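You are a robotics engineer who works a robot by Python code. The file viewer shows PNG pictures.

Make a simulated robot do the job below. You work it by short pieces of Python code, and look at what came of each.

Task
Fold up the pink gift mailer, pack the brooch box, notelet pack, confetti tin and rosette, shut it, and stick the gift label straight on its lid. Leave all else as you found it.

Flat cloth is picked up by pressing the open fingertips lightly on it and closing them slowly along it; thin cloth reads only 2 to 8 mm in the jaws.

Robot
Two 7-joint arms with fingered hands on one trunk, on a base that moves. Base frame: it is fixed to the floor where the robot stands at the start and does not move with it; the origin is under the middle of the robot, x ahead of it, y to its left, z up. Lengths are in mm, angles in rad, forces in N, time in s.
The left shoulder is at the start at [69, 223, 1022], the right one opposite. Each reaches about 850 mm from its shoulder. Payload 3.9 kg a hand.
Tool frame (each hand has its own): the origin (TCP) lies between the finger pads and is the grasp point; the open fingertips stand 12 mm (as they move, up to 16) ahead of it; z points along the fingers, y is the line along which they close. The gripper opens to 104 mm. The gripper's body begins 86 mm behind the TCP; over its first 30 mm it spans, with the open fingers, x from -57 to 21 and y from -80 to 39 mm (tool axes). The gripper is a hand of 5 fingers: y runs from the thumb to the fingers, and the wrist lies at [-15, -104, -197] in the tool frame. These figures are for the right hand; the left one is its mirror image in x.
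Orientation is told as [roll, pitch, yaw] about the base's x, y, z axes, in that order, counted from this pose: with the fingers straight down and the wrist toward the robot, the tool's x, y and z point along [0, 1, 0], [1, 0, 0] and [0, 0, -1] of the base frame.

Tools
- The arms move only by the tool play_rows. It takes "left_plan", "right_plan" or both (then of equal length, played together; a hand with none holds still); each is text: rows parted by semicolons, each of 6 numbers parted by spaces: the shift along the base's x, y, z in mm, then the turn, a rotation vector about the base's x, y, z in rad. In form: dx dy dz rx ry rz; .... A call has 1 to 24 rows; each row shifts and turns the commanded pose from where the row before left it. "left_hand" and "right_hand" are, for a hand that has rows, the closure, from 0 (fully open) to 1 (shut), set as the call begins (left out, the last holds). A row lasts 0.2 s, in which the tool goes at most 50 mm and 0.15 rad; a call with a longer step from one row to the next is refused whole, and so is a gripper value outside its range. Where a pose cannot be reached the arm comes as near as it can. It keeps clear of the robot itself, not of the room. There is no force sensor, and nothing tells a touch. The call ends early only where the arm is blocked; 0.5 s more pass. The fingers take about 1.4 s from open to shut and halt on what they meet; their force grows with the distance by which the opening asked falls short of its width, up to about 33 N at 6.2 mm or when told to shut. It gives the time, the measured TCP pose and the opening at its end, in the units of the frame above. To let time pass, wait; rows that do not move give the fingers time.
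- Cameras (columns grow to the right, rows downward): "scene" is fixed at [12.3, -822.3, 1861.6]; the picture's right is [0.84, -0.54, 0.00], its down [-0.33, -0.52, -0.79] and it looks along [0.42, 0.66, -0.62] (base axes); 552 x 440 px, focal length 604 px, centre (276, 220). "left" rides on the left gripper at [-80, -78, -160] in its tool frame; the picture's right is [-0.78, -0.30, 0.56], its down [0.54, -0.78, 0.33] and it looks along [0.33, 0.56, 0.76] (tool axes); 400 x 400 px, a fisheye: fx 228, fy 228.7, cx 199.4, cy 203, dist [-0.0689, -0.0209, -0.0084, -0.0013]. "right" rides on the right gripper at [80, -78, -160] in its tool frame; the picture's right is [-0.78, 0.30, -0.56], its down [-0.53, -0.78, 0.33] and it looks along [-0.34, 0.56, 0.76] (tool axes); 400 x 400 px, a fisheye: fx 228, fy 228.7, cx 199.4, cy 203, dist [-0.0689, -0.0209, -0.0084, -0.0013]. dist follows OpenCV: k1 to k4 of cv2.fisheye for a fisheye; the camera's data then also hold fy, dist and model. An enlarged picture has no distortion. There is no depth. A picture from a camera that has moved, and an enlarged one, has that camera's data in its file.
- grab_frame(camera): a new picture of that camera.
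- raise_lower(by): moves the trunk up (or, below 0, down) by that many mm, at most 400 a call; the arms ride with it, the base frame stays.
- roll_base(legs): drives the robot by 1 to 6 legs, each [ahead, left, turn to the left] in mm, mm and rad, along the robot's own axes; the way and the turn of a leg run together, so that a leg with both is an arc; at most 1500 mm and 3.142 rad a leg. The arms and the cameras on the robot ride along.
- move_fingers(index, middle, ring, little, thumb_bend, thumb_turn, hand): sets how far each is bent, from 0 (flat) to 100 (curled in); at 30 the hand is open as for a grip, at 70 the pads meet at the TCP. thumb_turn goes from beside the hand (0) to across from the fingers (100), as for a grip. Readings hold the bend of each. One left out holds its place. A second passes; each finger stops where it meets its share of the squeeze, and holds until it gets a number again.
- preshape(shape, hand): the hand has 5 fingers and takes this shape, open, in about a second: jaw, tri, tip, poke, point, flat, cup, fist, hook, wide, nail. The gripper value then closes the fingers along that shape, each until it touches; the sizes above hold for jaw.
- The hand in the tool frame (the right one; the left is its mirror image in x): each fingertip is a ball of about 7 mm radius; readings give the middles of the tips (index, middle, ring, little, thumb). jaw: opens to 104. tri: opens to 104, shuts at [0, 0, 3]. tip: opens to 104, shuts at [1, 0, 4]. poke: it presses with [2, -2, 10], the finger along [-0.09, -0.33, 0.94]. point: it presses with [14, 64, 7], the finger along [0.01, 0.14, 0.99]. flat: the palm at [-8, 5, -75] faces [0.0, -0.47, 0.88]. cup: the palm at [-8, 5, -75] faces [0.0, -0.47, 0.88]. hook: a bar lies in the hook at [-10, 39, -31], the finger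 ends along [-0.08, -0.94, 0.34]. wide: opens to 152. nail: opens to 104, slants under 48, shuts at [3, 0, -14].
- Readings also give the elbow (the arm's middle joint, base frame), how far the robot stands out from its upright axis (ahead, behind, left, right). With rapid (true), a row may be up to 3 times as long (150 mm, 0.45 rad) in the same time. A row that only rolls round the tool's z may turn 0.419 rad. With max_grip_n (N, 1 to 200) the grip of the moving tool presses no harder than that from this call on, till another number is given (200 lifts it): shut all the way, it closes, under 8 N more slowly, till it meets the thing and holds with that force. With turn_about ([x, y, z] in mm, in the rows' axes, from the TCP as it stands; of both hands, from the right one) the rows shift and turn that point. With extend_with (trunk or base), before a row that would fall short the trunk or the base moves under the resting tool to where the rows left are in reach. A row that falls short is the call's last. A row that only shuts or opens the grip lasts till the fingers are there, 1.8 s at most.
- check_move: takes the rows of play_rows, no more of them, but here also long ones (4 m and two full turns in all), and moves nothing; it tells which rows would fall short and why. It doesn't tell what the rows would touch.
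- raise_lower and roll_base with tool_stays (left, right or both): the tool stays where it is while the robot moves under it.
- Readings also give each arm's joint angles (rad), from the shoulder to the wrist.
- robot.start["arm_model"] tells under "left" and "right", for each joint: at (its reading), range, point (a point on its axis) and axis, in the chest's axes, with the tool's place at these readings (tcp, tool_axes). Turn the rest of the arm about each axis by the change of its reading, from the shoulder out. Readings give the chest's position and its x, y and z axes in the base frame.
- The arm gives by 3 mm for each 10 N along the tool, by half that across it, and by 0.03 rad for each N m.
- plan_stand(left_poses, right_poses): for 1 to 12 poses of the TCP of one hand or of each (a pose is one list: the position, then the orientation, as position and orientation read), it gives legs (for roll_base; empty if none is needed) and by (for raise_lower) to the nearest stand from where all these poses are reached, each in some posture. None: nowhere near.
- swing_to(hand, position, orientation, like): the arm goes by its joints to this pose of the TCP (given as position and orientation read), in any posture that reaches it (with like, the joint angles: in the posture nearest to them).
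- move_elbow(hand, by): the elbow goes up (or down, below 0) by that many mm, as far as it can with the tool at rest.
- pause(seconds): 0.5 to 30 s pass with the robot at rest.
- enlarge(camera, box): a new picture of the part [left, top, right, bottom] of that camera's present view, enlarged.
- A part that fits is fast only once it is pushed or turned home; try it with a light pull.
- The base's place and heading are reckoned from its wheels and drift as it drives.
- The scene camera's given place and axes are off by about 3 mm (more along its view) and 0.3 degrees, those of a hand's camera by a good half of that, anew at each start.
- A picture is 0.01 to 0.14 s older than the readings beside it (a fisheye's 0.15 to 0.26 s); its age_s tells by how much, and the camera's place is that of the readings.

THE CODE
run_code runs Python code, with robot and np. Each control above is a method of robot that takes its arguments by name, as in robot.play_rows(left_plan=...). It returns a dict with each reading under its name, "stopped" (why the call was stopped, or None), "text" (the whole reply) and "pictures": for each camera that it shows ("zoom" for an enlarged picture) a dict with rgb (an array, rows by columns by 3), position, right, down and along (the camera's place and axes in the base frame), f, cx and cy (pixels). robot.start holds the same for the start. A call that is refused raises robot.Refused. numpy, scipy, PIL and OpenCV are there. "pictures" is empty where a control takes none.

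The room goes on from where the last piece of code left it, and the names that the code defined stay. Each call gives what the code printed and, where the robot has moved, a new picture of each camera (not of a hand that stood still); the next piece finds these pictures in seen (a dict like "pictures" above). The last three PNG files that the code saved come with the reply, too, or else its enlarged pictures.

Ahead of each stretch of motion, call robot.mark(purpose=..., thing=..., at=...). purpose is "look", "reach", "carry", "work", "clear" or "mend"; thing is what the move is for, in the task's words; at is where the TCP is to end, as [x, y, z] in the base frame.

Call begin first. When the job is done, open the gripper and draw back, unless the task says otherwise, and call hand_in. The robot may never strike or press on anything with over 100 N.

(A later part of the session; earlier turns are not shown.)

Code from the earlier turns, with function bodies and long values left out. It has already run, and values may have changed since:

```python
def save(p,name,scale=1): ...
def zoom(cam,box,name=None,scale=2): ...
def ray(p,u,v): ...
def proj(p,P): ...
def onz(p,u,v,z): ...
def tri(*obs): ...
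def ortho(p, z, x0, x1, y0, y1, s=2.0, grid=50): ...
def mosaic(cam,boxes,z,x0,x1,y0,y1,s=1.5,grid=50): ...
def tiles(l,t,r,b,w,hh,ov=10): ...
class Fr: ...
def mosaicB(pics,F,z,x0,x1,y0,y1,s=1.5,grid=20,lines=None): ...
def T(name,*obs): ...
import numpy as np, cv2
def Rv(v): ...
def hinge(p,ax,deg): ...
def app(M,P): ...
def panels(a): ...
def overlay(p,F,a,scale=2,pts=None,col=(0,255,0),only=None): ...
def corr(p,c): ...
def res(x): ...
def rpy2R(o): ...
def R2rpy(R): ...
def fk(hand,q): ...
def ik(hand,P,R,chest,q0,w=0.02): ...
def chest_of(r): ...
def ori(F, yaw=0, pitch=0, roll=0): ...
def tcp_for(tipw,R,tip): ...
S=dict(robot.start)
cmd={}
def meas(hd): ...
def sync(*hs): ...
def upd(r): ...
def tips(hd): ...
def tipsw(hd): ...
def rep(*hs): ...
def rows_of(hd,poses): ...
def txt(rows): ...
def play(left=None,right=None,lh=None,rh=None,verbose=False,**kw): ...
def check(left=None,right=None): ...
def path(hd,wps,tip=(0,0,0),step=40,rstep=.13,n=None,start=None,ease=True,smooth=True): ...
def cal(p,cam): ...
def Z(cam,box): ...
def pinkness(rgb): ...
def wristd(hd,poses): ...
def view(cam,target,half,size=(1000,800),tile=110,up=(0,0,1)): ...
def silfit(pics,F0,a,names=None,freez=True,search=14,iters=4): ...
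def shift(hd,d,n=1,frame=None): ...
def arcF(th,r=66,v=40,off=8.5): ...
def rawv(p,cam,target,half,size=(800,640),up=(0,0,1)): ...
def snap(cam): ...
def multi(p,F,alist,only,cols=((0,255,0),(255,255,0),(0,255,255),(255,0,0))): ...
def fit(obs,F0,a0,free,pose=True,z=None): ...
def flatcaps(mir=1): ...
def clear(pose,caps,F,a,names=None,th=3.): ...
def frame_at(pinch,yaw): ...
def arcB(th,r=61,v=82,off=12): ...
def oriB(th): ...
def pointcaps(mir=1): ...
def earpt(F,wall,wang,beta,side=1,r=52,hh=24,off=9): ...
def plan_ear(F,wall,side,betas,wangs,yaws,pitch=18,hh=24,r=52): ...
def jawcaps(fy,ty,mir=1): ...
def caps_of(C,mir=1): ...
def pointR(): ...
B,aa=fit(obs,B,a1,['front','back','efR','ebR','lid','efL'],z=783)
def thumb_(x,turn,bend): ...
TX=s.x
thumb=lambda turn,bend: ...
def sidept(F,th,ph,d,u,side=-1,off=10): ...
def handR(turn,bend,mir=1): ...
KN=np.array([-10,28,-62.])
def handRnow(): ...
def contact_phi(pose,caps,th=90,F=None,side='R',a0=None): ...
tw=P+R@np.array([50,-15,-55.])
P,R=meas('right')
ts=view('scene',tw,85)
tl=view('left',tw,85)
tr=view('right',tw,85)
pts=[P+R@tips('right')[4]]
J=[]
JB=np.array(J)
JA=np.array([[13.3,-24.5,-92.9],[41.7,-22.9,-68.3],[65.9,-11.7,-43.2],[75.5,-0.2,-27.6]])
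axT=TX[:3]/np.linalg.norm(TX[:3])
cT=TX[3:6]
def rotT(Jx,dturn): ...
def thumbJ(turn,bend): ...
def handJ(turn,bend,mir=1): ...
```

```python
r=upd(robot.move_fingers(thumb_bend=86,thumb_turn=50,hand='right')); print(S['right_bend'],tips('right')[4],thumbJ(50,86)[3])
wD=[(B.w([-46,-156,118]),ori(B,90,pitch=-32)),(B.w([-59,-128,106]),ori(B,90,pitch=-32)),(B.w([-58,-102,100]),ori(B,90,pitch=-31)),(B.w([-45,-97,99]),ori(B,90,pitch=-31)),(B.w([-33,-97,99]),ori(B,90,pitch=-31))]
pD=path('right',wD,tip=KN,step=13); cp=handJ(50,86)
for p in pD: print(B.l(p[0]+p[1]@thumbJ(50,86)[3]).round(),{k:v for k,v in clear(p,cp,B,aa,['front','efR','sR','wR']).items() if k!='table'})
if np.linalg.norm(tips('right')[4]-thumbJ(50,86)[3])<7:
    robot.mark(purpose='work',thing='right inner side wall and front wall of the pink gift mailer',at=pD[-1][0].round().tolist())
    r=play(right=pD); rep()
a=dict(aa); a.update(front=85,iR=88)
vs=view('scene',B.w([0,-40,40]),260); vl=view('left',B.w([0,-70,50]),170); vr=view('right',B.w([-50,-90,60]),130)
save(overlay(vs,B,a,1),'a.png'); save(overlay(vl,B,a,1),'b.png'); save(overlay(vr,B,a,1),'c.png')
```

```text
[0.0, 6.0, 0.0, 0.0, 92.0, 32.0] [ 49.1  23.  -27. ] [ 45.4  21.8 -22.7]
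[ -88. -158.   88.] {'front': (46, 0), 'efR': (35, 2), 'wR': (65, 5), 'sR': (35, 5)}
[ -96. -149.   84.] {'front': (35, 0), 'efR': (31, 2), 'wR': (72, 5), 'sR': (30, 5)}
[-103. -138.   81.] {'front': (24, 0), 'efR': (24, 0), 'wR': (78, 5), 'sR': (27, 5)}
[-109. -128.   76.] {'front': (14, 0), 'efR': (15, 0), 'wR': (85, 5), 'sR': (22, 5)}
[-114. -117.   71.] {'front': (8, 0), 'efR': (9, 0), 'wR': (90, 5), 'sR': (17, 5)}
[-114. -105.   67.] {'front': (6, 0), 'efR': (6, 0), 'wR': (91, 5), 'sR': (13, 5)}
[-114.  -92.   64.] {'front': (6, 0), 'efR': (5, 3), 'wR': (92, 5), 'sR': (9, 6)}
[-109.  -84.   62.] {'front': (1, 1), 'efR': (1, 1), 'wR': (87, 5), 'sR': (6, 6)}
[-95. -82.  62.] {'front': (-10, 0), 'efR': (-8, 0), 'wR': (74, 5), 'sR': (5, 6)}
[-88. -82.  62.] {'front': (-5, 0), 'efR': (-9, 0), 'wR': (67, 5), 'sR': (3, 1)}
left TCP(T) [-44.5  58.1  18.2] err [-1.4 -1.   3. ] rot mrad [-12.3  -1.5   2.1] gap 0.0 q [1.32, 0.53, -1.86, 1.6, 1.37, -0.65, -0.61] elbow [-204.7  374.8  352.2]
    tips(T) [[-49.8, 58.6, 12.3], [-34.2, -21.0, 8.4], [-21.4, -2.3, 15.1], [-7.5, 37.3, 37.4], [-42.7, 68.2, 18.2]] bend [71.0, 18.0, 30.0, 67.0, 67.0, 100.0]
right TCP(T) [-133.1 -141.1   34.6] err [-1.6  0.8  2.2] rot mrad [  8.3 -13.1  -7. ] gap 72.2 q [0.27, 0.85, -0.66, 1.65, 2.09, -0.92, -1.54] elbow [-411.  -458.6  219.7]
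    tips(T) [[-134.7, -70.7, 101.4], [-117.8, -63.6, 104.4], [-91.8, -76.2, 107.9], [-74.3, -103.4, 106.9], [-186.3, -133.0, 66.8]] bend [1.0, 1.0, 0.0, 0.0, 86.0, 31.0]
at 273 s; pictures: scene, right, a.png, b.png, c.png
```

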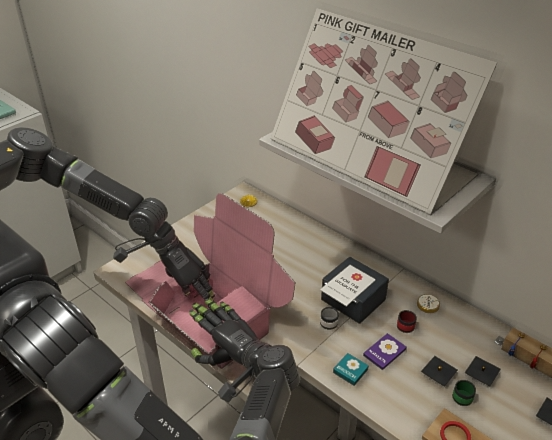

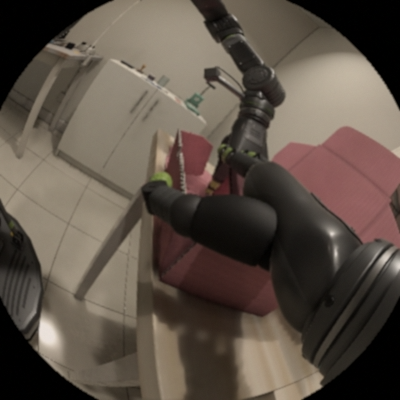

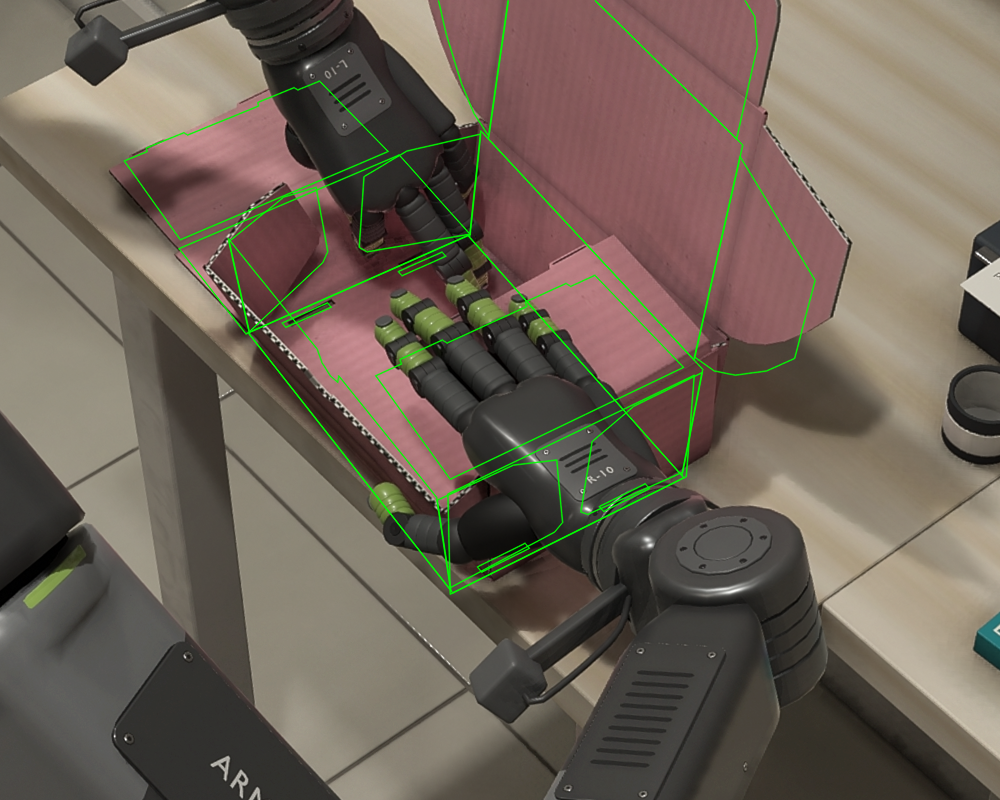

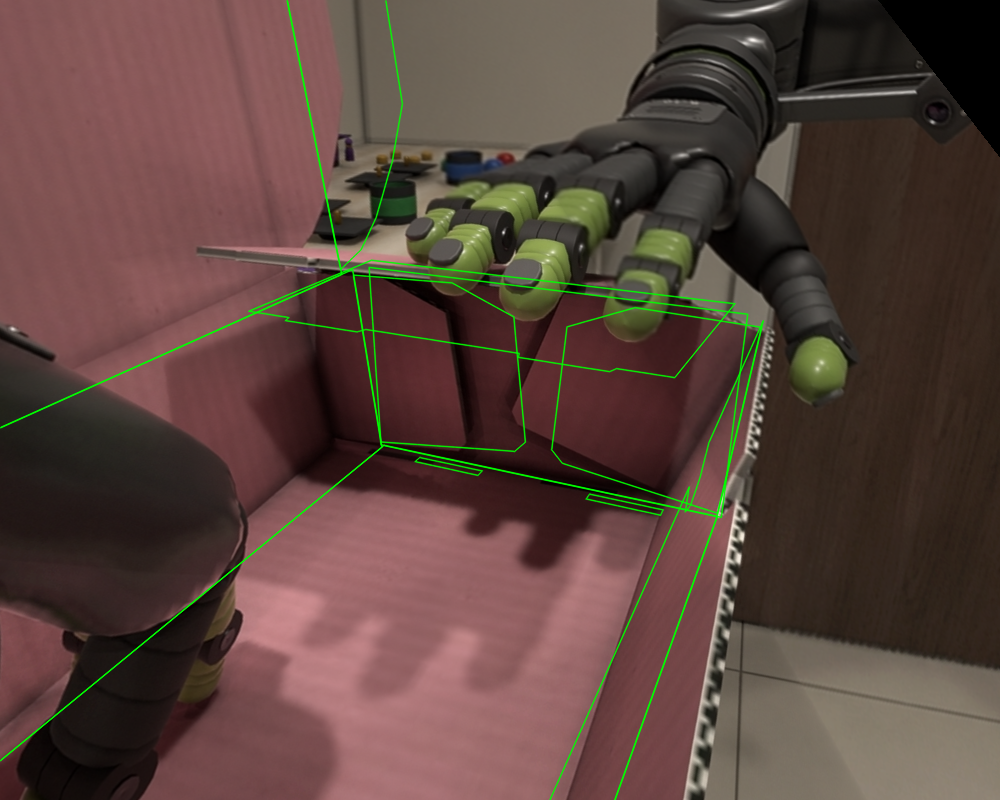

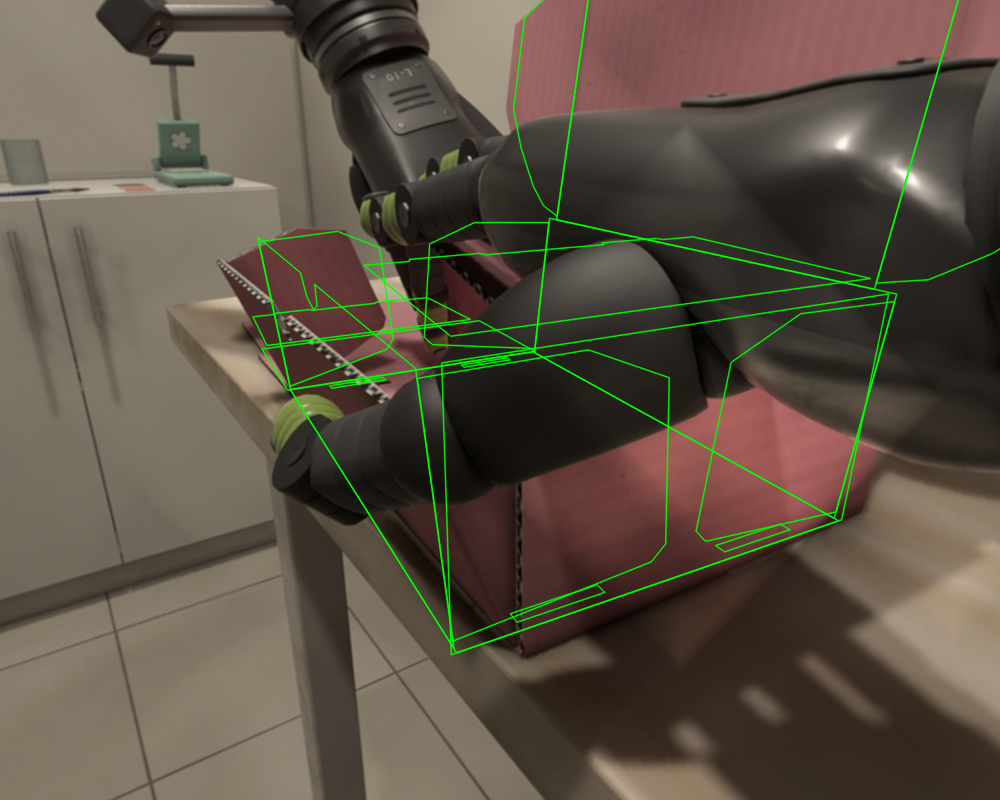

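```python
obs=[(vs,(110,173),'iL',11),(vs,(206,269),'front',2),(vs,(439,506),'front',8),(vs,(284,186),'efL',3),(vs,(611,236),'iR',2),(vs,(765,112),'lid',3),(vs,(711,453),'base',1),(vs,(850,243),'wR',5),
(vr,(220,261),'front',2),(vr,(522,652),'base',0),
(vl,(772,328),'front',8),(vl,(335,437),'base',1),(vl,(657,517),'base',0),(vl,(197,252),'iR',2),(vl,(513,412),'efR',2),(vl,(466,432),'ebR',2),(vl,(447,311),'ebR',3)]
a1=dict(aa); a1.update(iR=80)
Bold=B
B,aa=fit(obs,B,a1,['front','back','iR','sR','lid','efL'],z=783)
print(tips('right'), B.l(tipsw('right')).round(), B.l(tipsw('left')).round())
print(clear(meas('right'),handJ(44,84),B,aa,['front','efR','sR','iR','ebR']))
save(overlay(vs,B,aa,1),'a.png'); save(overlay(vl,B,aa,1),'b.png'); save(overlay(vr,B,aa,1),'c.png')
```

```text
fit T [-65.9 -58.1   1. ] yaw -2.44 {'front': 68.9, 'back': 81.8, 'ebL': 78.3, 'efL': 72.4, 'lid': 0.1, 'efR': 88.0, 'ebR': 88.0, 'sR': 89.3, 'iR': 75.5} res mm [0.8 2.4 2.9 1.3 1.1 1.3 3.4 0.8 4.5 5.6 2.7 3.8 7.1 0.8 3.3 2.9 3. ]
[[ 10.2  94.3 -20.6]
 [ -5.6 103.8 -18.1]
 [-33.1  97.7 -25.5]
 [-54.1  76.2 -37.3]
 [ 53.4  18.  -27.5]] [[ -68.  -16.  100.]
 [ -52.   -8.  103.]
 [ -25.  -19.  107.]
 [  -6.  -46.  106.]
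 [-117.  -80.   66.]] [[ 11. 117.  11.]
 [ 30.  38.   7.]
 [ 42.  58.  14.]
 [ 54.  98.  36.]
 [ 18. 127.  17.]]
{'front': (3, 1), 'efR': (3, 1), 'ebR': (36, 5), 'sR': (7, 6), 'iR': (-8, 3), 'table': 58}
at 273 s; pictures: a.png, b.png, c.png
```

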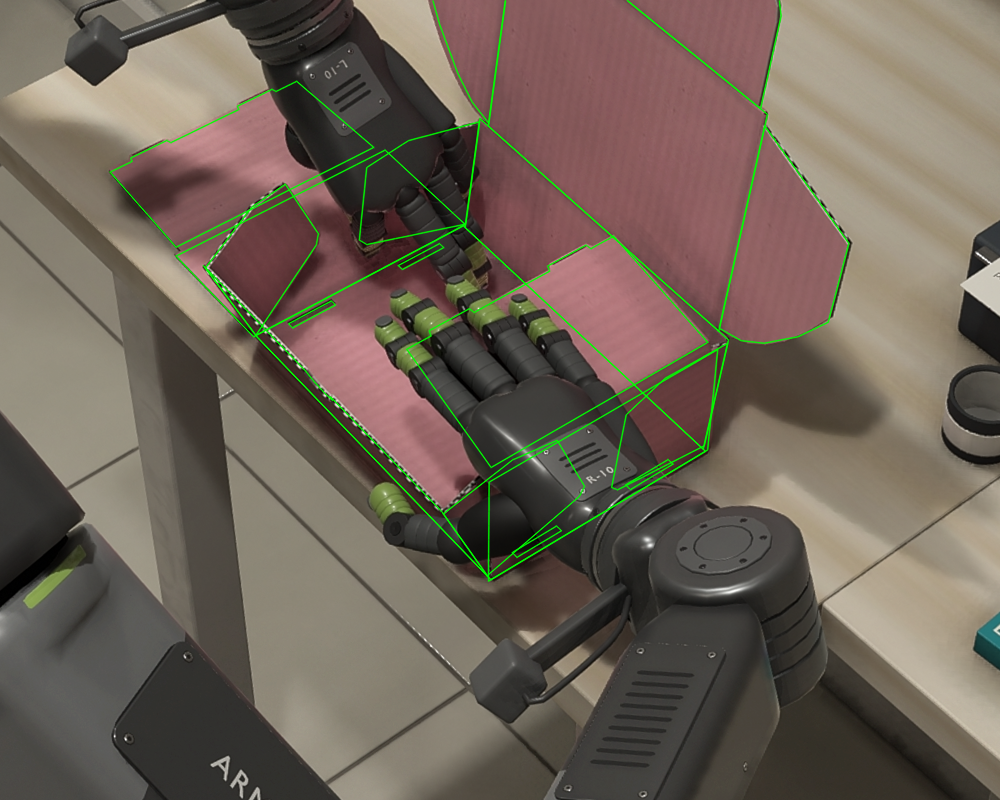

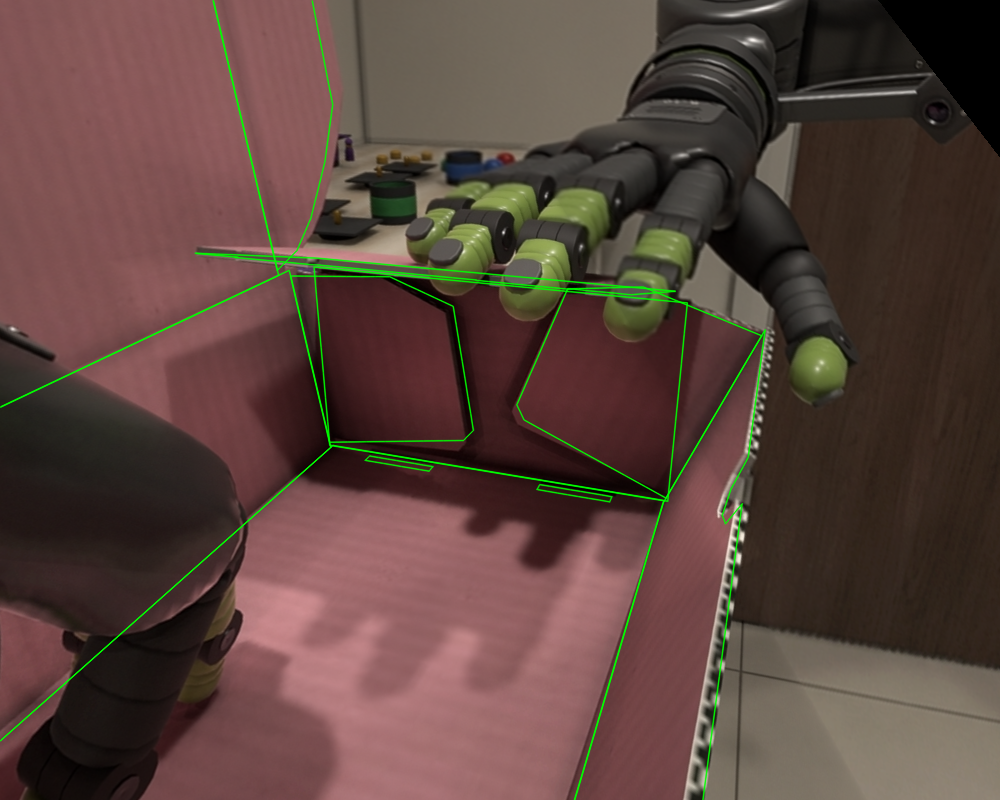

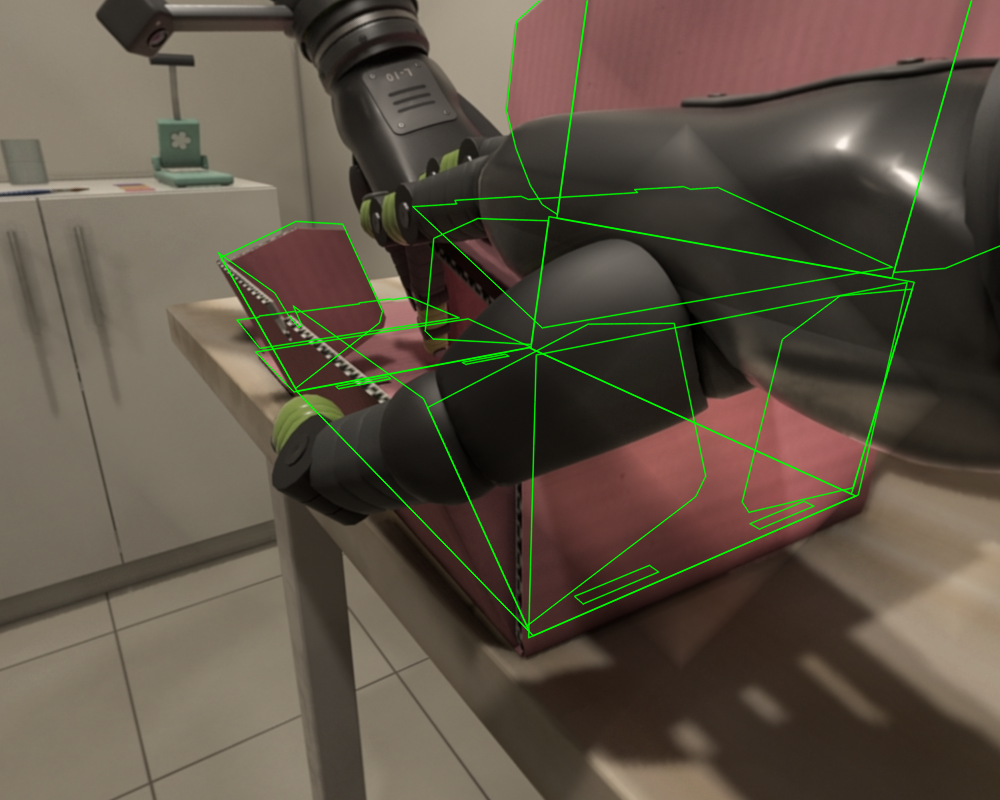

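```python
P,R=cmd['right']; kn=P+R@KN
R2=ori(B,88,pitch=-39)
pE=path('right',[(kn+B.R@[1,-1,1],R2)],tip=KN,n=2)
for t in (50,65,75,85,95):
    Jx=thumbJ(t,88); print(t,B.l(pE[-1][0]+Jx@R2.T).round().tolist())
pL=shift('left',[0,0,-1],2)
robot.mark(purpose='work',thing='front wall of the pink gift mailer',at=pE[-1][0].round().tolist())
r=play(right=pE,left=pL)
r=upd(robot.move_fingers(thumb_bend=88,thumb_turn=84,hand='right')); rep(); print(tips('right')[4],thumbJ(84,88)[3])
a=dict(aa); a.update(front=85,iR=70)
vs=view('scene',B.w([0,-40,40]),260); vl=view('left',B.w([0,-70,50]),170); vr=view('right',B.w([-50,-90,60]),130)
save(overlay(vs,B,a,1),'a.png'); save(overlay(vl,B,a,1),'b.png'); save(overlay(vr,B,a,1),'c.png')
```

```text
50 [[-76.0, -155.0, 89.0], [-96.0, -130.0, 71.0], [-106.0, -95.0, 63.0], [-104.0, -74.0, 69.0]]
65 [[-75.0, -155.0, 88.0], [-89.0, -129.0, 66.0], [-96.0, -93.0, 57.0], [-94.0, -72.0, 64.0]]
75 [[-75.0, -154.0, 88.0], [-85.0, -128.0, 64.0], [-89.0, -92.0, 55.0], [-87.0, -71.0, 61.0]]
85 [[-74.0, -154.0, 87.0], [-79.0, -127.0, 62.0], [-81.0, -91.0, 53.0], [-80.0, -70.0, 60.0]]
95 [[-73.0, -154.0, 87.0], [-74.0, -127.0, 62.0], [-73.0, -90.0, 53.0], [-72.0, -70.0, 60.0]]
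left TCP(T) [-45.2  57.1  17.4] err [-2.1 -1.9  3.2] rot mrad [-18.3  -1.1   2.1] gap 0.0 q [1.32, 0.53, -1.86, 1.6, 1.37, -0.64, -0.62] elbow [-207.5  376.5  352.3]
    tips(T) [[-50.5, 57.6, 11.5], [-34.9, -22.0, 8.1], [-22.0, -3.3, 14.6], [-8.2, 36.4, 36.8], [-43.3, 67.2, 17.4]] bend [71.0, 18.0, 30.0, 67.0, 67.0, 100.0]
right TCP(T) [-129.8 -135.2   36.3] err [ 0.5 -1.   1.1] rot mrad [  0.1  -2.3 -10.2] gap 65.1 q [0.26, 0.77, -0.61, 1.53, 2.2, -1.05, -1.68] elbow [-408.1 -440.3  202.2]
    tips(T) [[-136.3, -74.4, 117.4], [-112.6, -67.2, 118.1], [-93.0, -76.8, 123.6], [-73.5, -102.9, 113.5], [-177.3, -128.3, 74.2]] bend [0.0, 0.0, 0.0, 0.0, 96.0, 32.0]
[ 47.9  26.  -27.8] [ 19.9  22.4 -15.3]
at 277 s; pictures: scene, right, a.png, b.png, c.png
```

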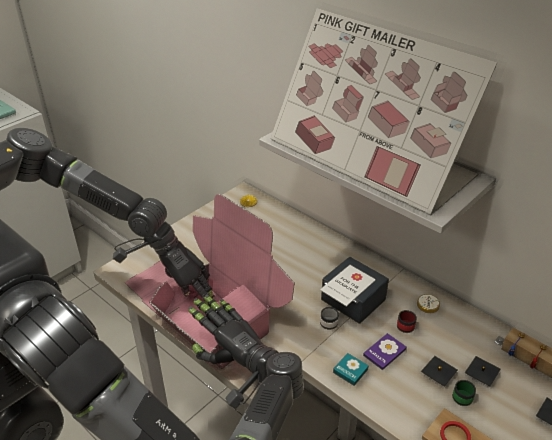

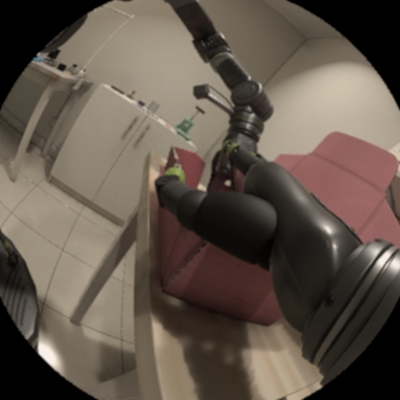

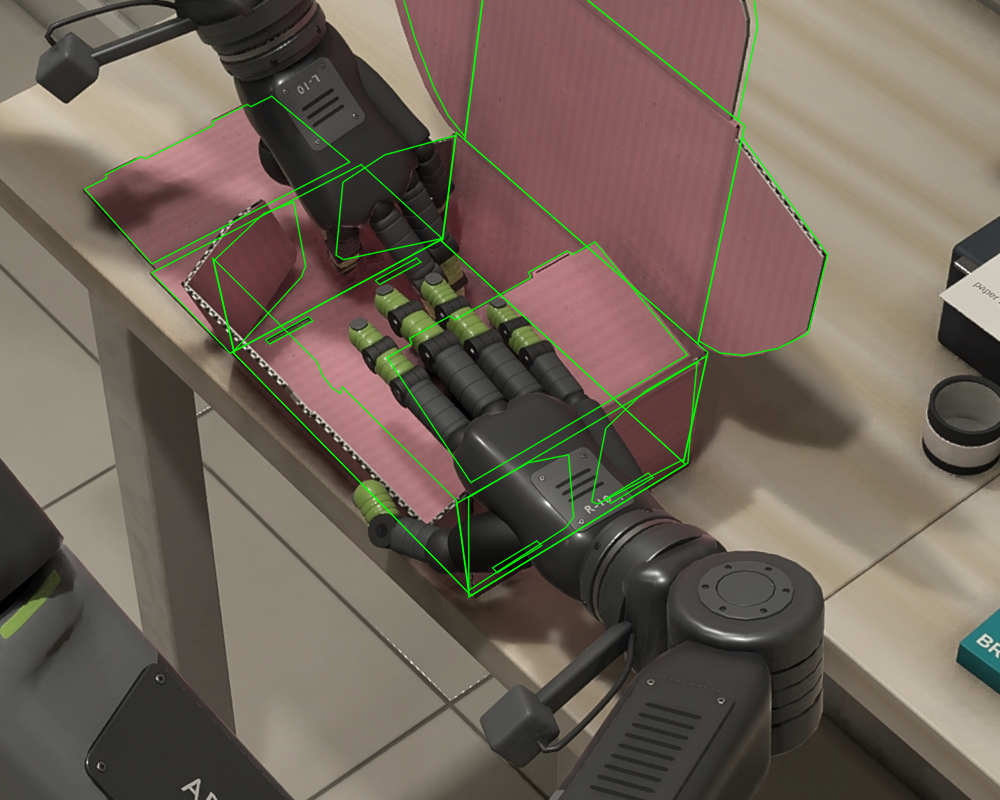

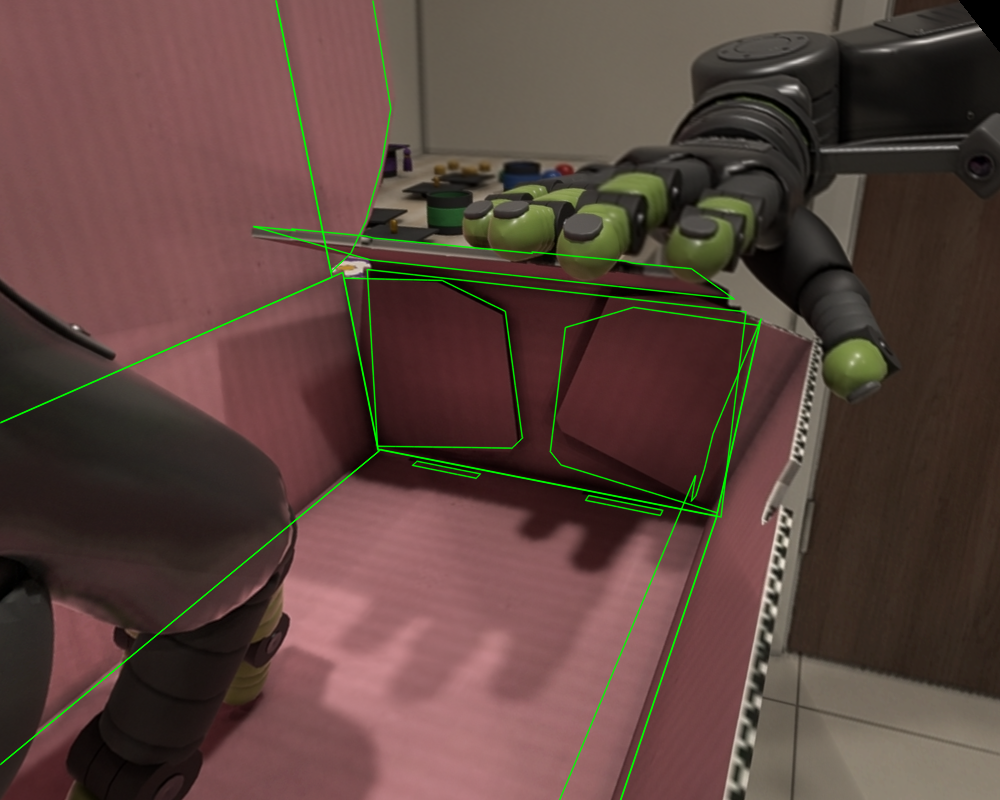

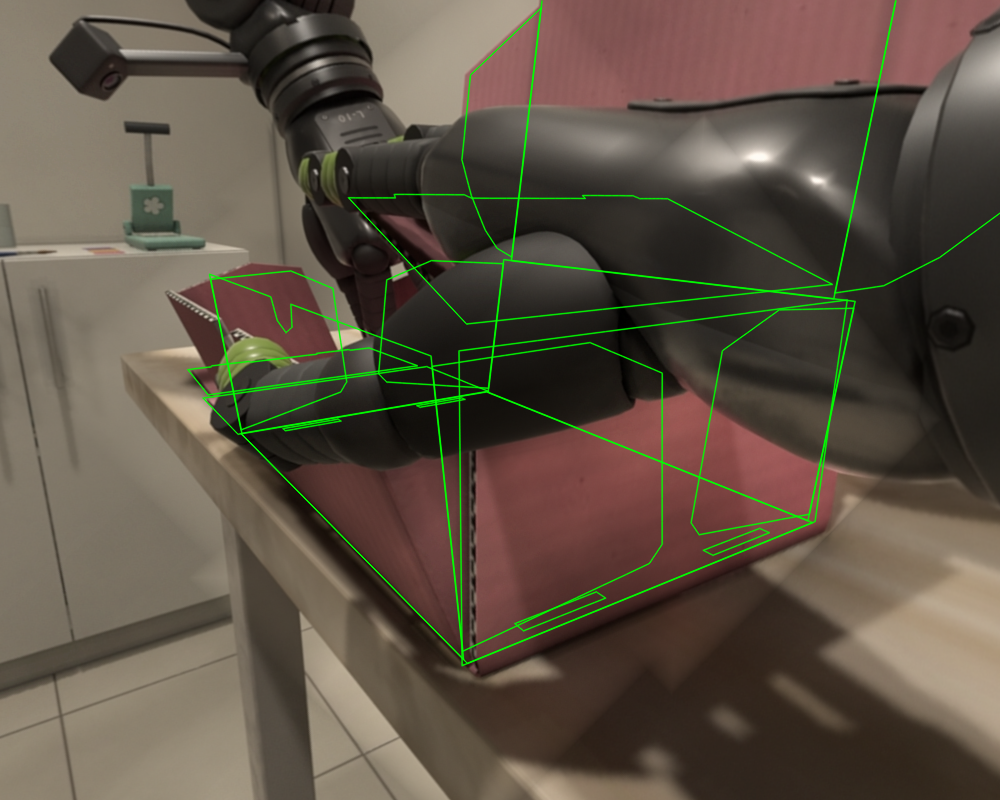

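```python
print(r['text'][:1500])
for t,b in ((32,86),(36,86),(36,88),(40,88),(44,88),(36,90)): print(t,b,thumbJ(t,b)[3])
print(B.l(tipsw('right')))
```

```text
clock: 276.7
left_position: [395.9, 187.1, 799.4]
left_orientation: [0.251, 0.168, -1.364]
left_finger_gap: 0.0
left_shape: fingers
left_bend: [71.0, 18.0, 30.0, 67.0, 67.0, 100.0]
left_fingertips: [[-6.6, 0.8, 4.3], [15.4, 78.9, -0.1], [27.6, 58.6, -0.3], [42.5, 15.0, -12.0], [0.8, -10.0, 2.0]]
left_joint angles: [1.321, 0.532, -1.857, 1.602, 1.37, -0.637, -0.618]
left_elbow: [155.6, 452.8, 1134.3]
right_position: [364.7, -20.7, 818.3]
right_orientation: [-0.003, -0.681, 1.75]
right_finger_gap: 65.1
right_shape: fingers
right_bend: [0.0, 0.0, 0.0, 0.0, 96.0, 32.0]
right_fingertips: [[11.7, 97.7, -25.3], [-11.3, 105.3, -19.9], [-31.7, 102.6, -29.1], [-53.4, 77.4, -36.5], [47.9, 26.0, -27.8]]
right_joint angles: [0.258, 0.773, -0.606, 1.534, 2.203, -1.047, -1.684]
right_elbow: [176.0, -388.0, 984.2]
trunk travel left (down, up): [-330.0, 61.0]
robot x, y, heading: [-29.2, 14.6, 0.267]
stands out: [501.0, 349.0, 446.0, 523.0]
chest position: [-51.2, 7.7, 1215.9]
chest axes: [[0.9642, 0.2646, -0.0155], [-0.2647, 0.9643, 0.0005], [0.0151, 0.0036, 0.9999]]
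32 86 [ 55.7  25.4 -32.3]
36 86 [ 53.7  24.5 -29.9]
36 88 [ 51.   27.  -31.4]
40 88 [ 49.   26.2 -29.3]
44 88 [ 46.8  25.5 -27.4]
36 90 [ 48.3  29.4 -32.9]
[[ -69.7  -19.3  116.4]
 [ -46.3  -11.   117.1]
 [ -26.3  -19.8  122.6]
 [  -5.7  -45.   112.5]
 [-108.4  -74.9   73.2]]
at 277 s; pictures: none, as the robot has not moved
```

```python
cp=handJ(42,88); Jx=thumbJ(42,88)
P0,R0=meas('right')
for dy,piv,sh,rl in ((14,(-50,-32),(4,4),0),(18,(-50,-32),(3,4),0),(14,(-50,-32),(2,3),-6),(12,(-50,-32),(3,3),-10),(10,(-50,-32),(4,3),-12),(16,(-50,-32),(3,5),-6)):
    c=B.w([piv[0],piv[1],110]); Q=Rv([0,0,np.radians(dy)])@Rv(B.R@np.array([0,1,0.])*np.radians(rl))
    R1=Q@R0; P1=c+Q@(P0-c)+B.R@[sh[0],sh[1],0]
    out=[]
    for f in (78,82,86,90):
        a=dict(aa); a.update(front=f,iR=70); out.append((f,clear((P1,R1),cp,B,a,['front'])['front'][0]))
    print(dy,rl,'thumb',B.l(P1+Jx[[3,2,1]]@R1.T).round().tolist(),'idx',B.l(P1+R1@np.array([11,75,-36.])).round(),out,clear((P1,R1),cp,B,a,['sR','iR']))
```

```text
14 0 thumb [[-92.0, -84.0, 73.0], [-89.0, -105.0, 68.0], [-69.0, -137.0, 75.0]] idx [-63. -44. 110.] [(78, -7), (82, -4), (86, 0), (90, 4)] {'sR': (1, 1), 'iR': (-9, 3), 'table': 62}
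18 0 thumb [[-89.0, -87.0, 73.0], [-85.0, -108.0, 68.0], [-63.0, -138.0, 75.0]] idx [-63. -45. 110.] [(78, -10), (82, -6), (86, -2), (90, 2)] {'sR': (-1, 1), 'iR': (-9, 3), 'table': 62}
14 -6 thumb [[-90.0, -84.0, 68.0], [-87.0, -105.0, 62.0], [-68.0, -137.0, 70.0]] idx [-65. -45. 108.] [(78, -8), (82, -5), (86, -2), (90, 2)] {'sR': (0, 1), 'iR': (-9, 3), 'table': 56}
12 -10 thumb [[-88.0, -82.0, 64.0], [-85.0, -103.0, 58.0], [-67.0, -135.0, 67.0]] idx [-64. -45. 107.] [(78, -9), (82, -7), (86, -4), (90, 0)] {'sR': (-2, 1), 'iR': (-9, 2), 'table': 52}
10 -12 thumb [[-87.0, -80.0, 62.0], [-85.0, -101.0, 57.0], [-69.0, -134.0, 65.0]] idx [-63. -44. 106.] [(78, -9), (82, -8), (86, -4), (90, 0)] {'sR': (-3, 1), 'iR': (-10, 2), 'table': 51}
16 -6 thumb [[-87.0, -84.0, 68.0], [-83.0, -104.0, 62.0], [-63.0, -135.0, 70.0]] idx [-63. -44. 108.] [(78, -10), (82, -8), (86, -5), (90, -1)] {'sR': (-4, 1), 'iR': (-9, 3), 'table': 56}
at 277 s; pictures: none, as the robot has not moved
```

```python
Pc,Rc=cmd['right']; c=B.w([-50,-32,110]); pF=[]
for f in (.2,.45,.7,.9,1.):
    Q=Rv([0,0,np.radians(14*f)])@Rv(B.R@np.array([0,1,0.])*np.radians(-3*f)); pF.append((c+Q@(Pc-c)+B.R@[4*f,3*f,0],Q@Rc))
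pL=shift('left',[0,0,-1],1)
pF=[cmd['right']]+pF
rc=check(right=pF)
robot.mark(purpose='work',thing='front wall of the pink gift mailer',at=pF[-1][0].round().tolist())
r=play(right=pF,left=pL); rep(); print(tips('right')[4])
a=dict(aa); a.update(front=85,iR=70)
vs=view('scene',B.w([0,-40,40]),260); vl=view('left',B.w([0,-70,50]),170); vr=view('right',B.w([-50,-90,60]),130)
save(overlay(vs,B,a,1),'a.png'); save(overlay(vl,B,a,1),'b.png'); save(overlay(vr,B,a,1),'c.png')
```

```text
every row is in reach
right fingertips at the last pose, as now bent (base frame): [[343.0, 34.0, 897.0], [360.0, 53.0, 899.0], [383.0, 53.0, 906.0], [412.0, 39.0, 897.0], [337.0, -32.0, 853.0]]
left TCP(T) [-45.   57.1  17.2] err [-1.9 -2.   4. ] rot mrad [-20.3  -1.    0.1] gap 0.0 q [1.32, 0.53, -1.86, 1.6, 1.38, -0.64, -0.62] elbow [-206.5  376.7  353.9]
    tips(T) [[-50.3, 57.6, 11.3], [-34.9, -22.1, 8.0], [-22.0, -3.4, 14.6], [-8.0, 36.4, 36.6], [-43.1, 67.1, 17.1]] bend [71.0, 18.0, 30.0, 67.0, 67.0, 100.0]
right TCP(T) [-111.6 -132.7   35.7] err [-0.9 -0.3  1. ] rot mrad [  1.8  -0.9 -10.2] gap 59.1 q [0.47, 0.66, -0.68, 1.28, 2.17, -1.36, -1.8] elbow [-351.6 -409.6  200.7]
    tips(T) [[-137.5, -77.2, 120.3], [-115.5, -63.4, 118.2], [-93.6, -68.6, 118.4], [-65.1, -90.6, 118.0], [-155.3, -136.4, 81.4]] bend [0.0, 0.0, 0.0, 0.0, 100.0, 29.0]
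[ 41.3  32.8 -35.2]
at 279 s; pictures: scene, right, a.png, b.png, c.png
```

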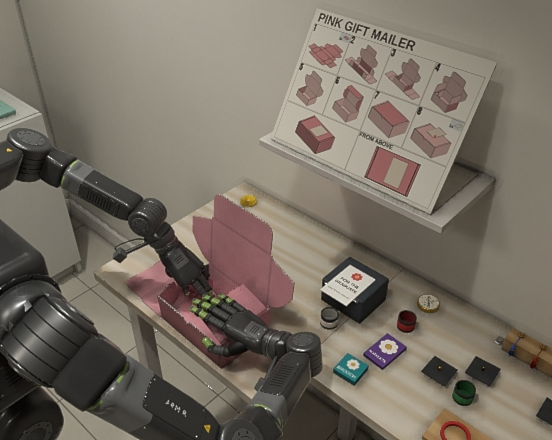

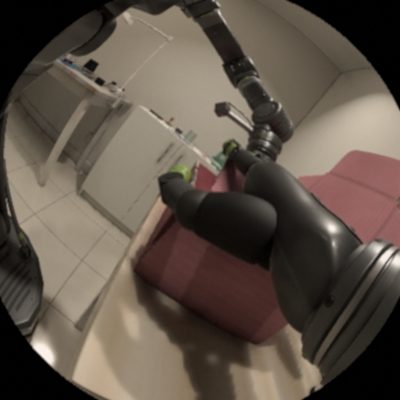

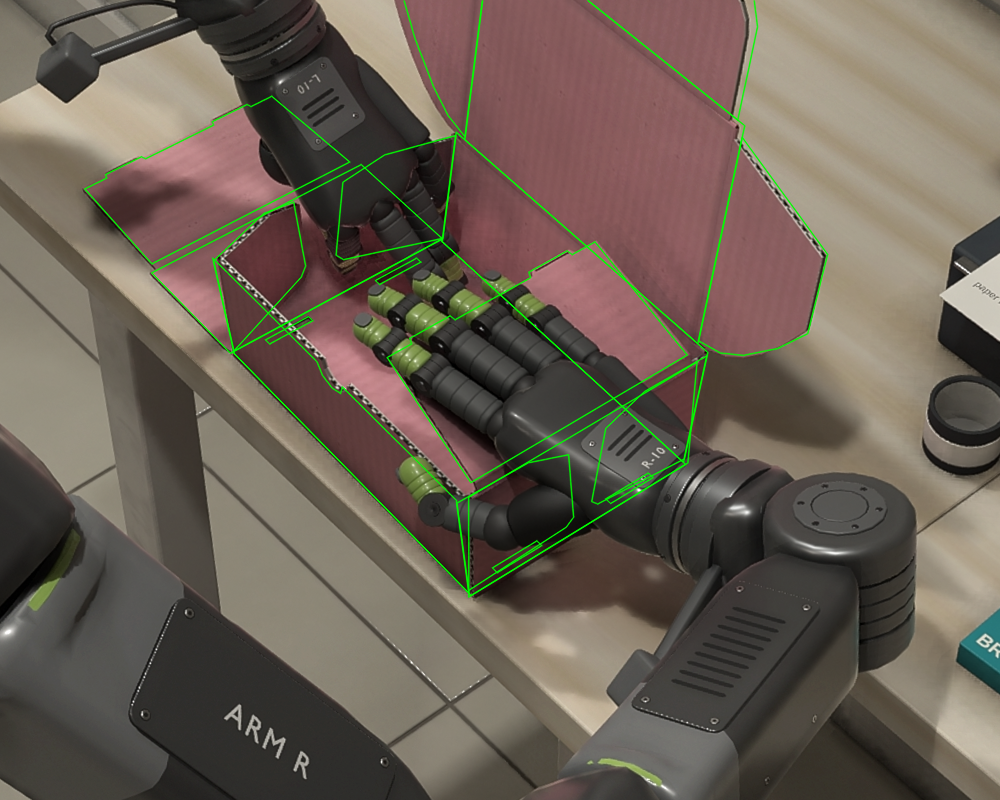

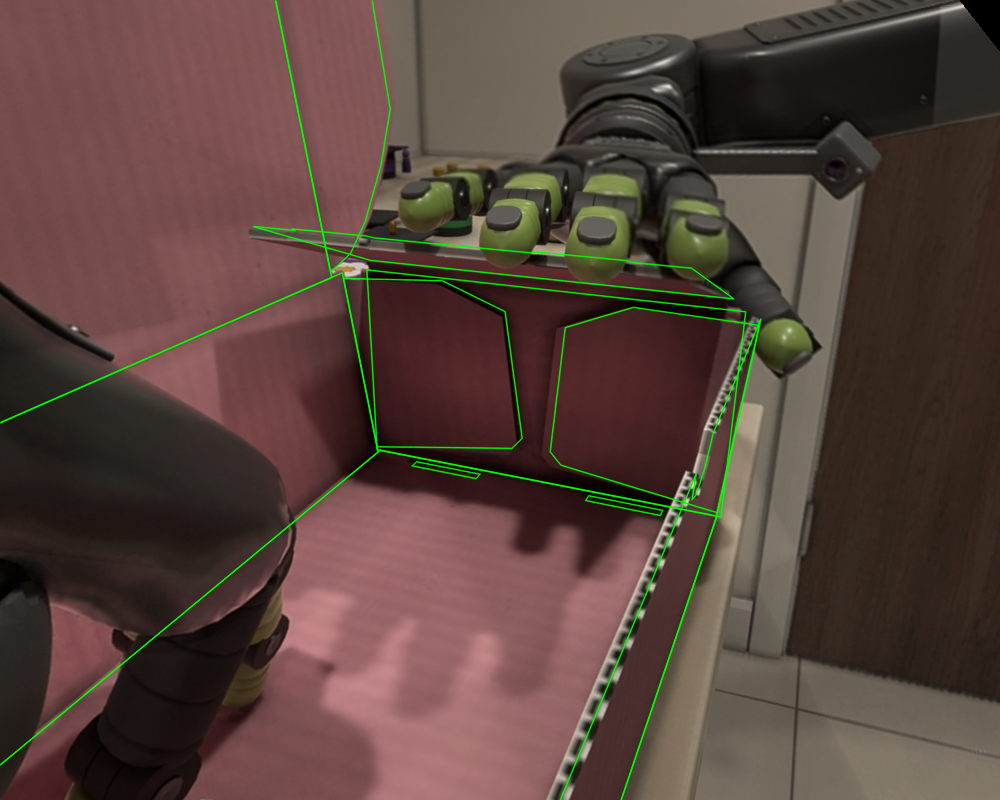

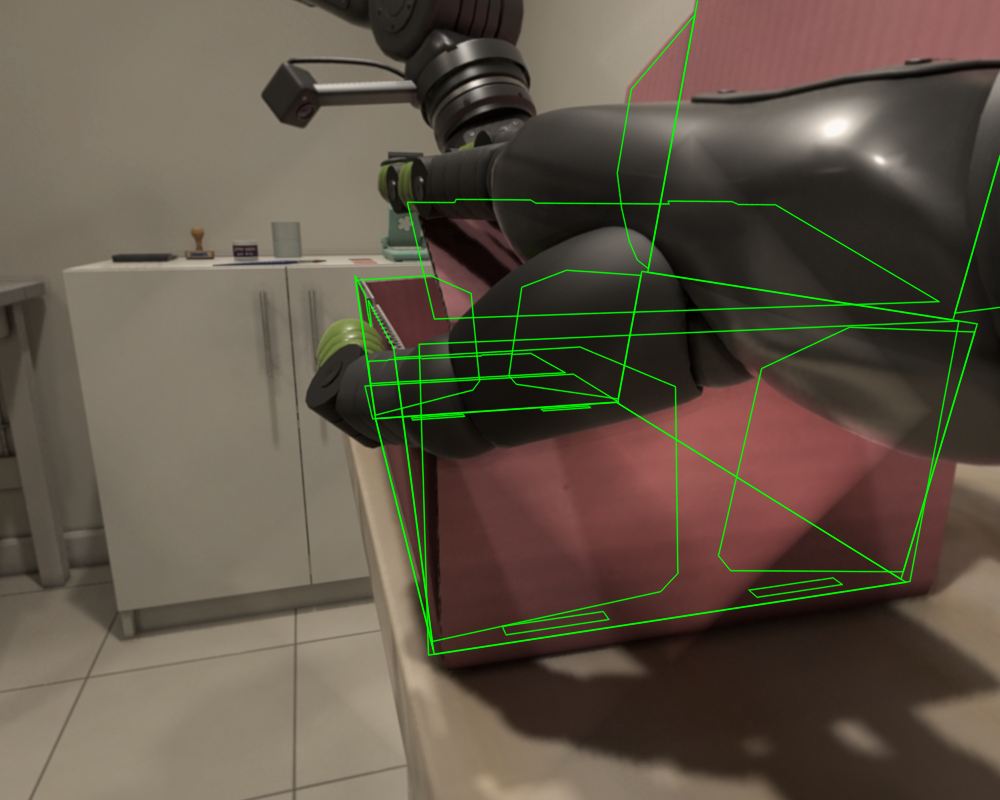

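```python
robot.mark(purpose='work',thing='right inner side wall of the pink gift mailer',at=cmd['right'][0].round().tolist())
r=upd(robot.move_fingers(middle=46,ring=46,little=46,hand='right')); print(S['right_bend'])
if S['right_bend'][1]<40: r=upd(robot.pause(seconds=.6))
rep(); print(B.l(tipsw('right')).round())
a=dict(aa); a.update(front=87,iR=122)
vs=view('scene',B.w([0,-40,40]),260); vl=view('left',B.w([0,-70,50]),170); vr=view('right',B.w([-50,-90,60]),130)
save(overlay(vs,B,a,1),'a.png'); save(overlay(vl,B,a,1),'b.png'); save(overlay(vr,B,a,1),'c.png')
```

```text
[0.0, 39.0, 43.0, 7.0, 84.0, 31.0]
left TCP(T) [-45.   57.2  17. ] err [-1.9 -1.9  3.8] rot mrad [-20.3  -1.    2.1] gap 0.0 q [1.32, 0.53, -1.86, 1.6, 1.37, -0.64, -0.62] elbow [-206.5  376.7  353.9]
    tips(T) [[-50.3, 57.7, 11.1], [-34.7, -22.0, 7.8], [-21.8, -3.2, 14.4], [-7.9, 36.5, 36.4], [-43.1, 67.2, 16.9]] bend [71.0, 18.0, 30.0, 67.0, 67.0, 100.0]
right TCP(T) [-110.4 -133.    36.2] err [ 0.3 -0.7  1.5] rot mrad [  2.3  -3.2 -10. ] gap 70.9 q [0.47, 0.66, -0.68, 1.28, 2.17, -1.36, -1.79] elbow [-351.6 -410.   200.8]
    tips(T) [[-135.1, -76.7, 114.7], [-107.7, -93.3, 55.0], [-90.0, -98.6, 59.5], [-72.5, -90.4, 109.4], [-161.7, -146.4, 69.6]] bend [0.0, 41.0, 45.0, 7.0, 84.0, 34.0]
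[[-68. -21. 114.]
 [-40. -37.  54.]
 [-22. -41.  58.]
 [ -5. -33. 108.]
 [-92. -92.  69.]]
at 281 s; pictures: scene, right, a.png, b.png, c.png
```

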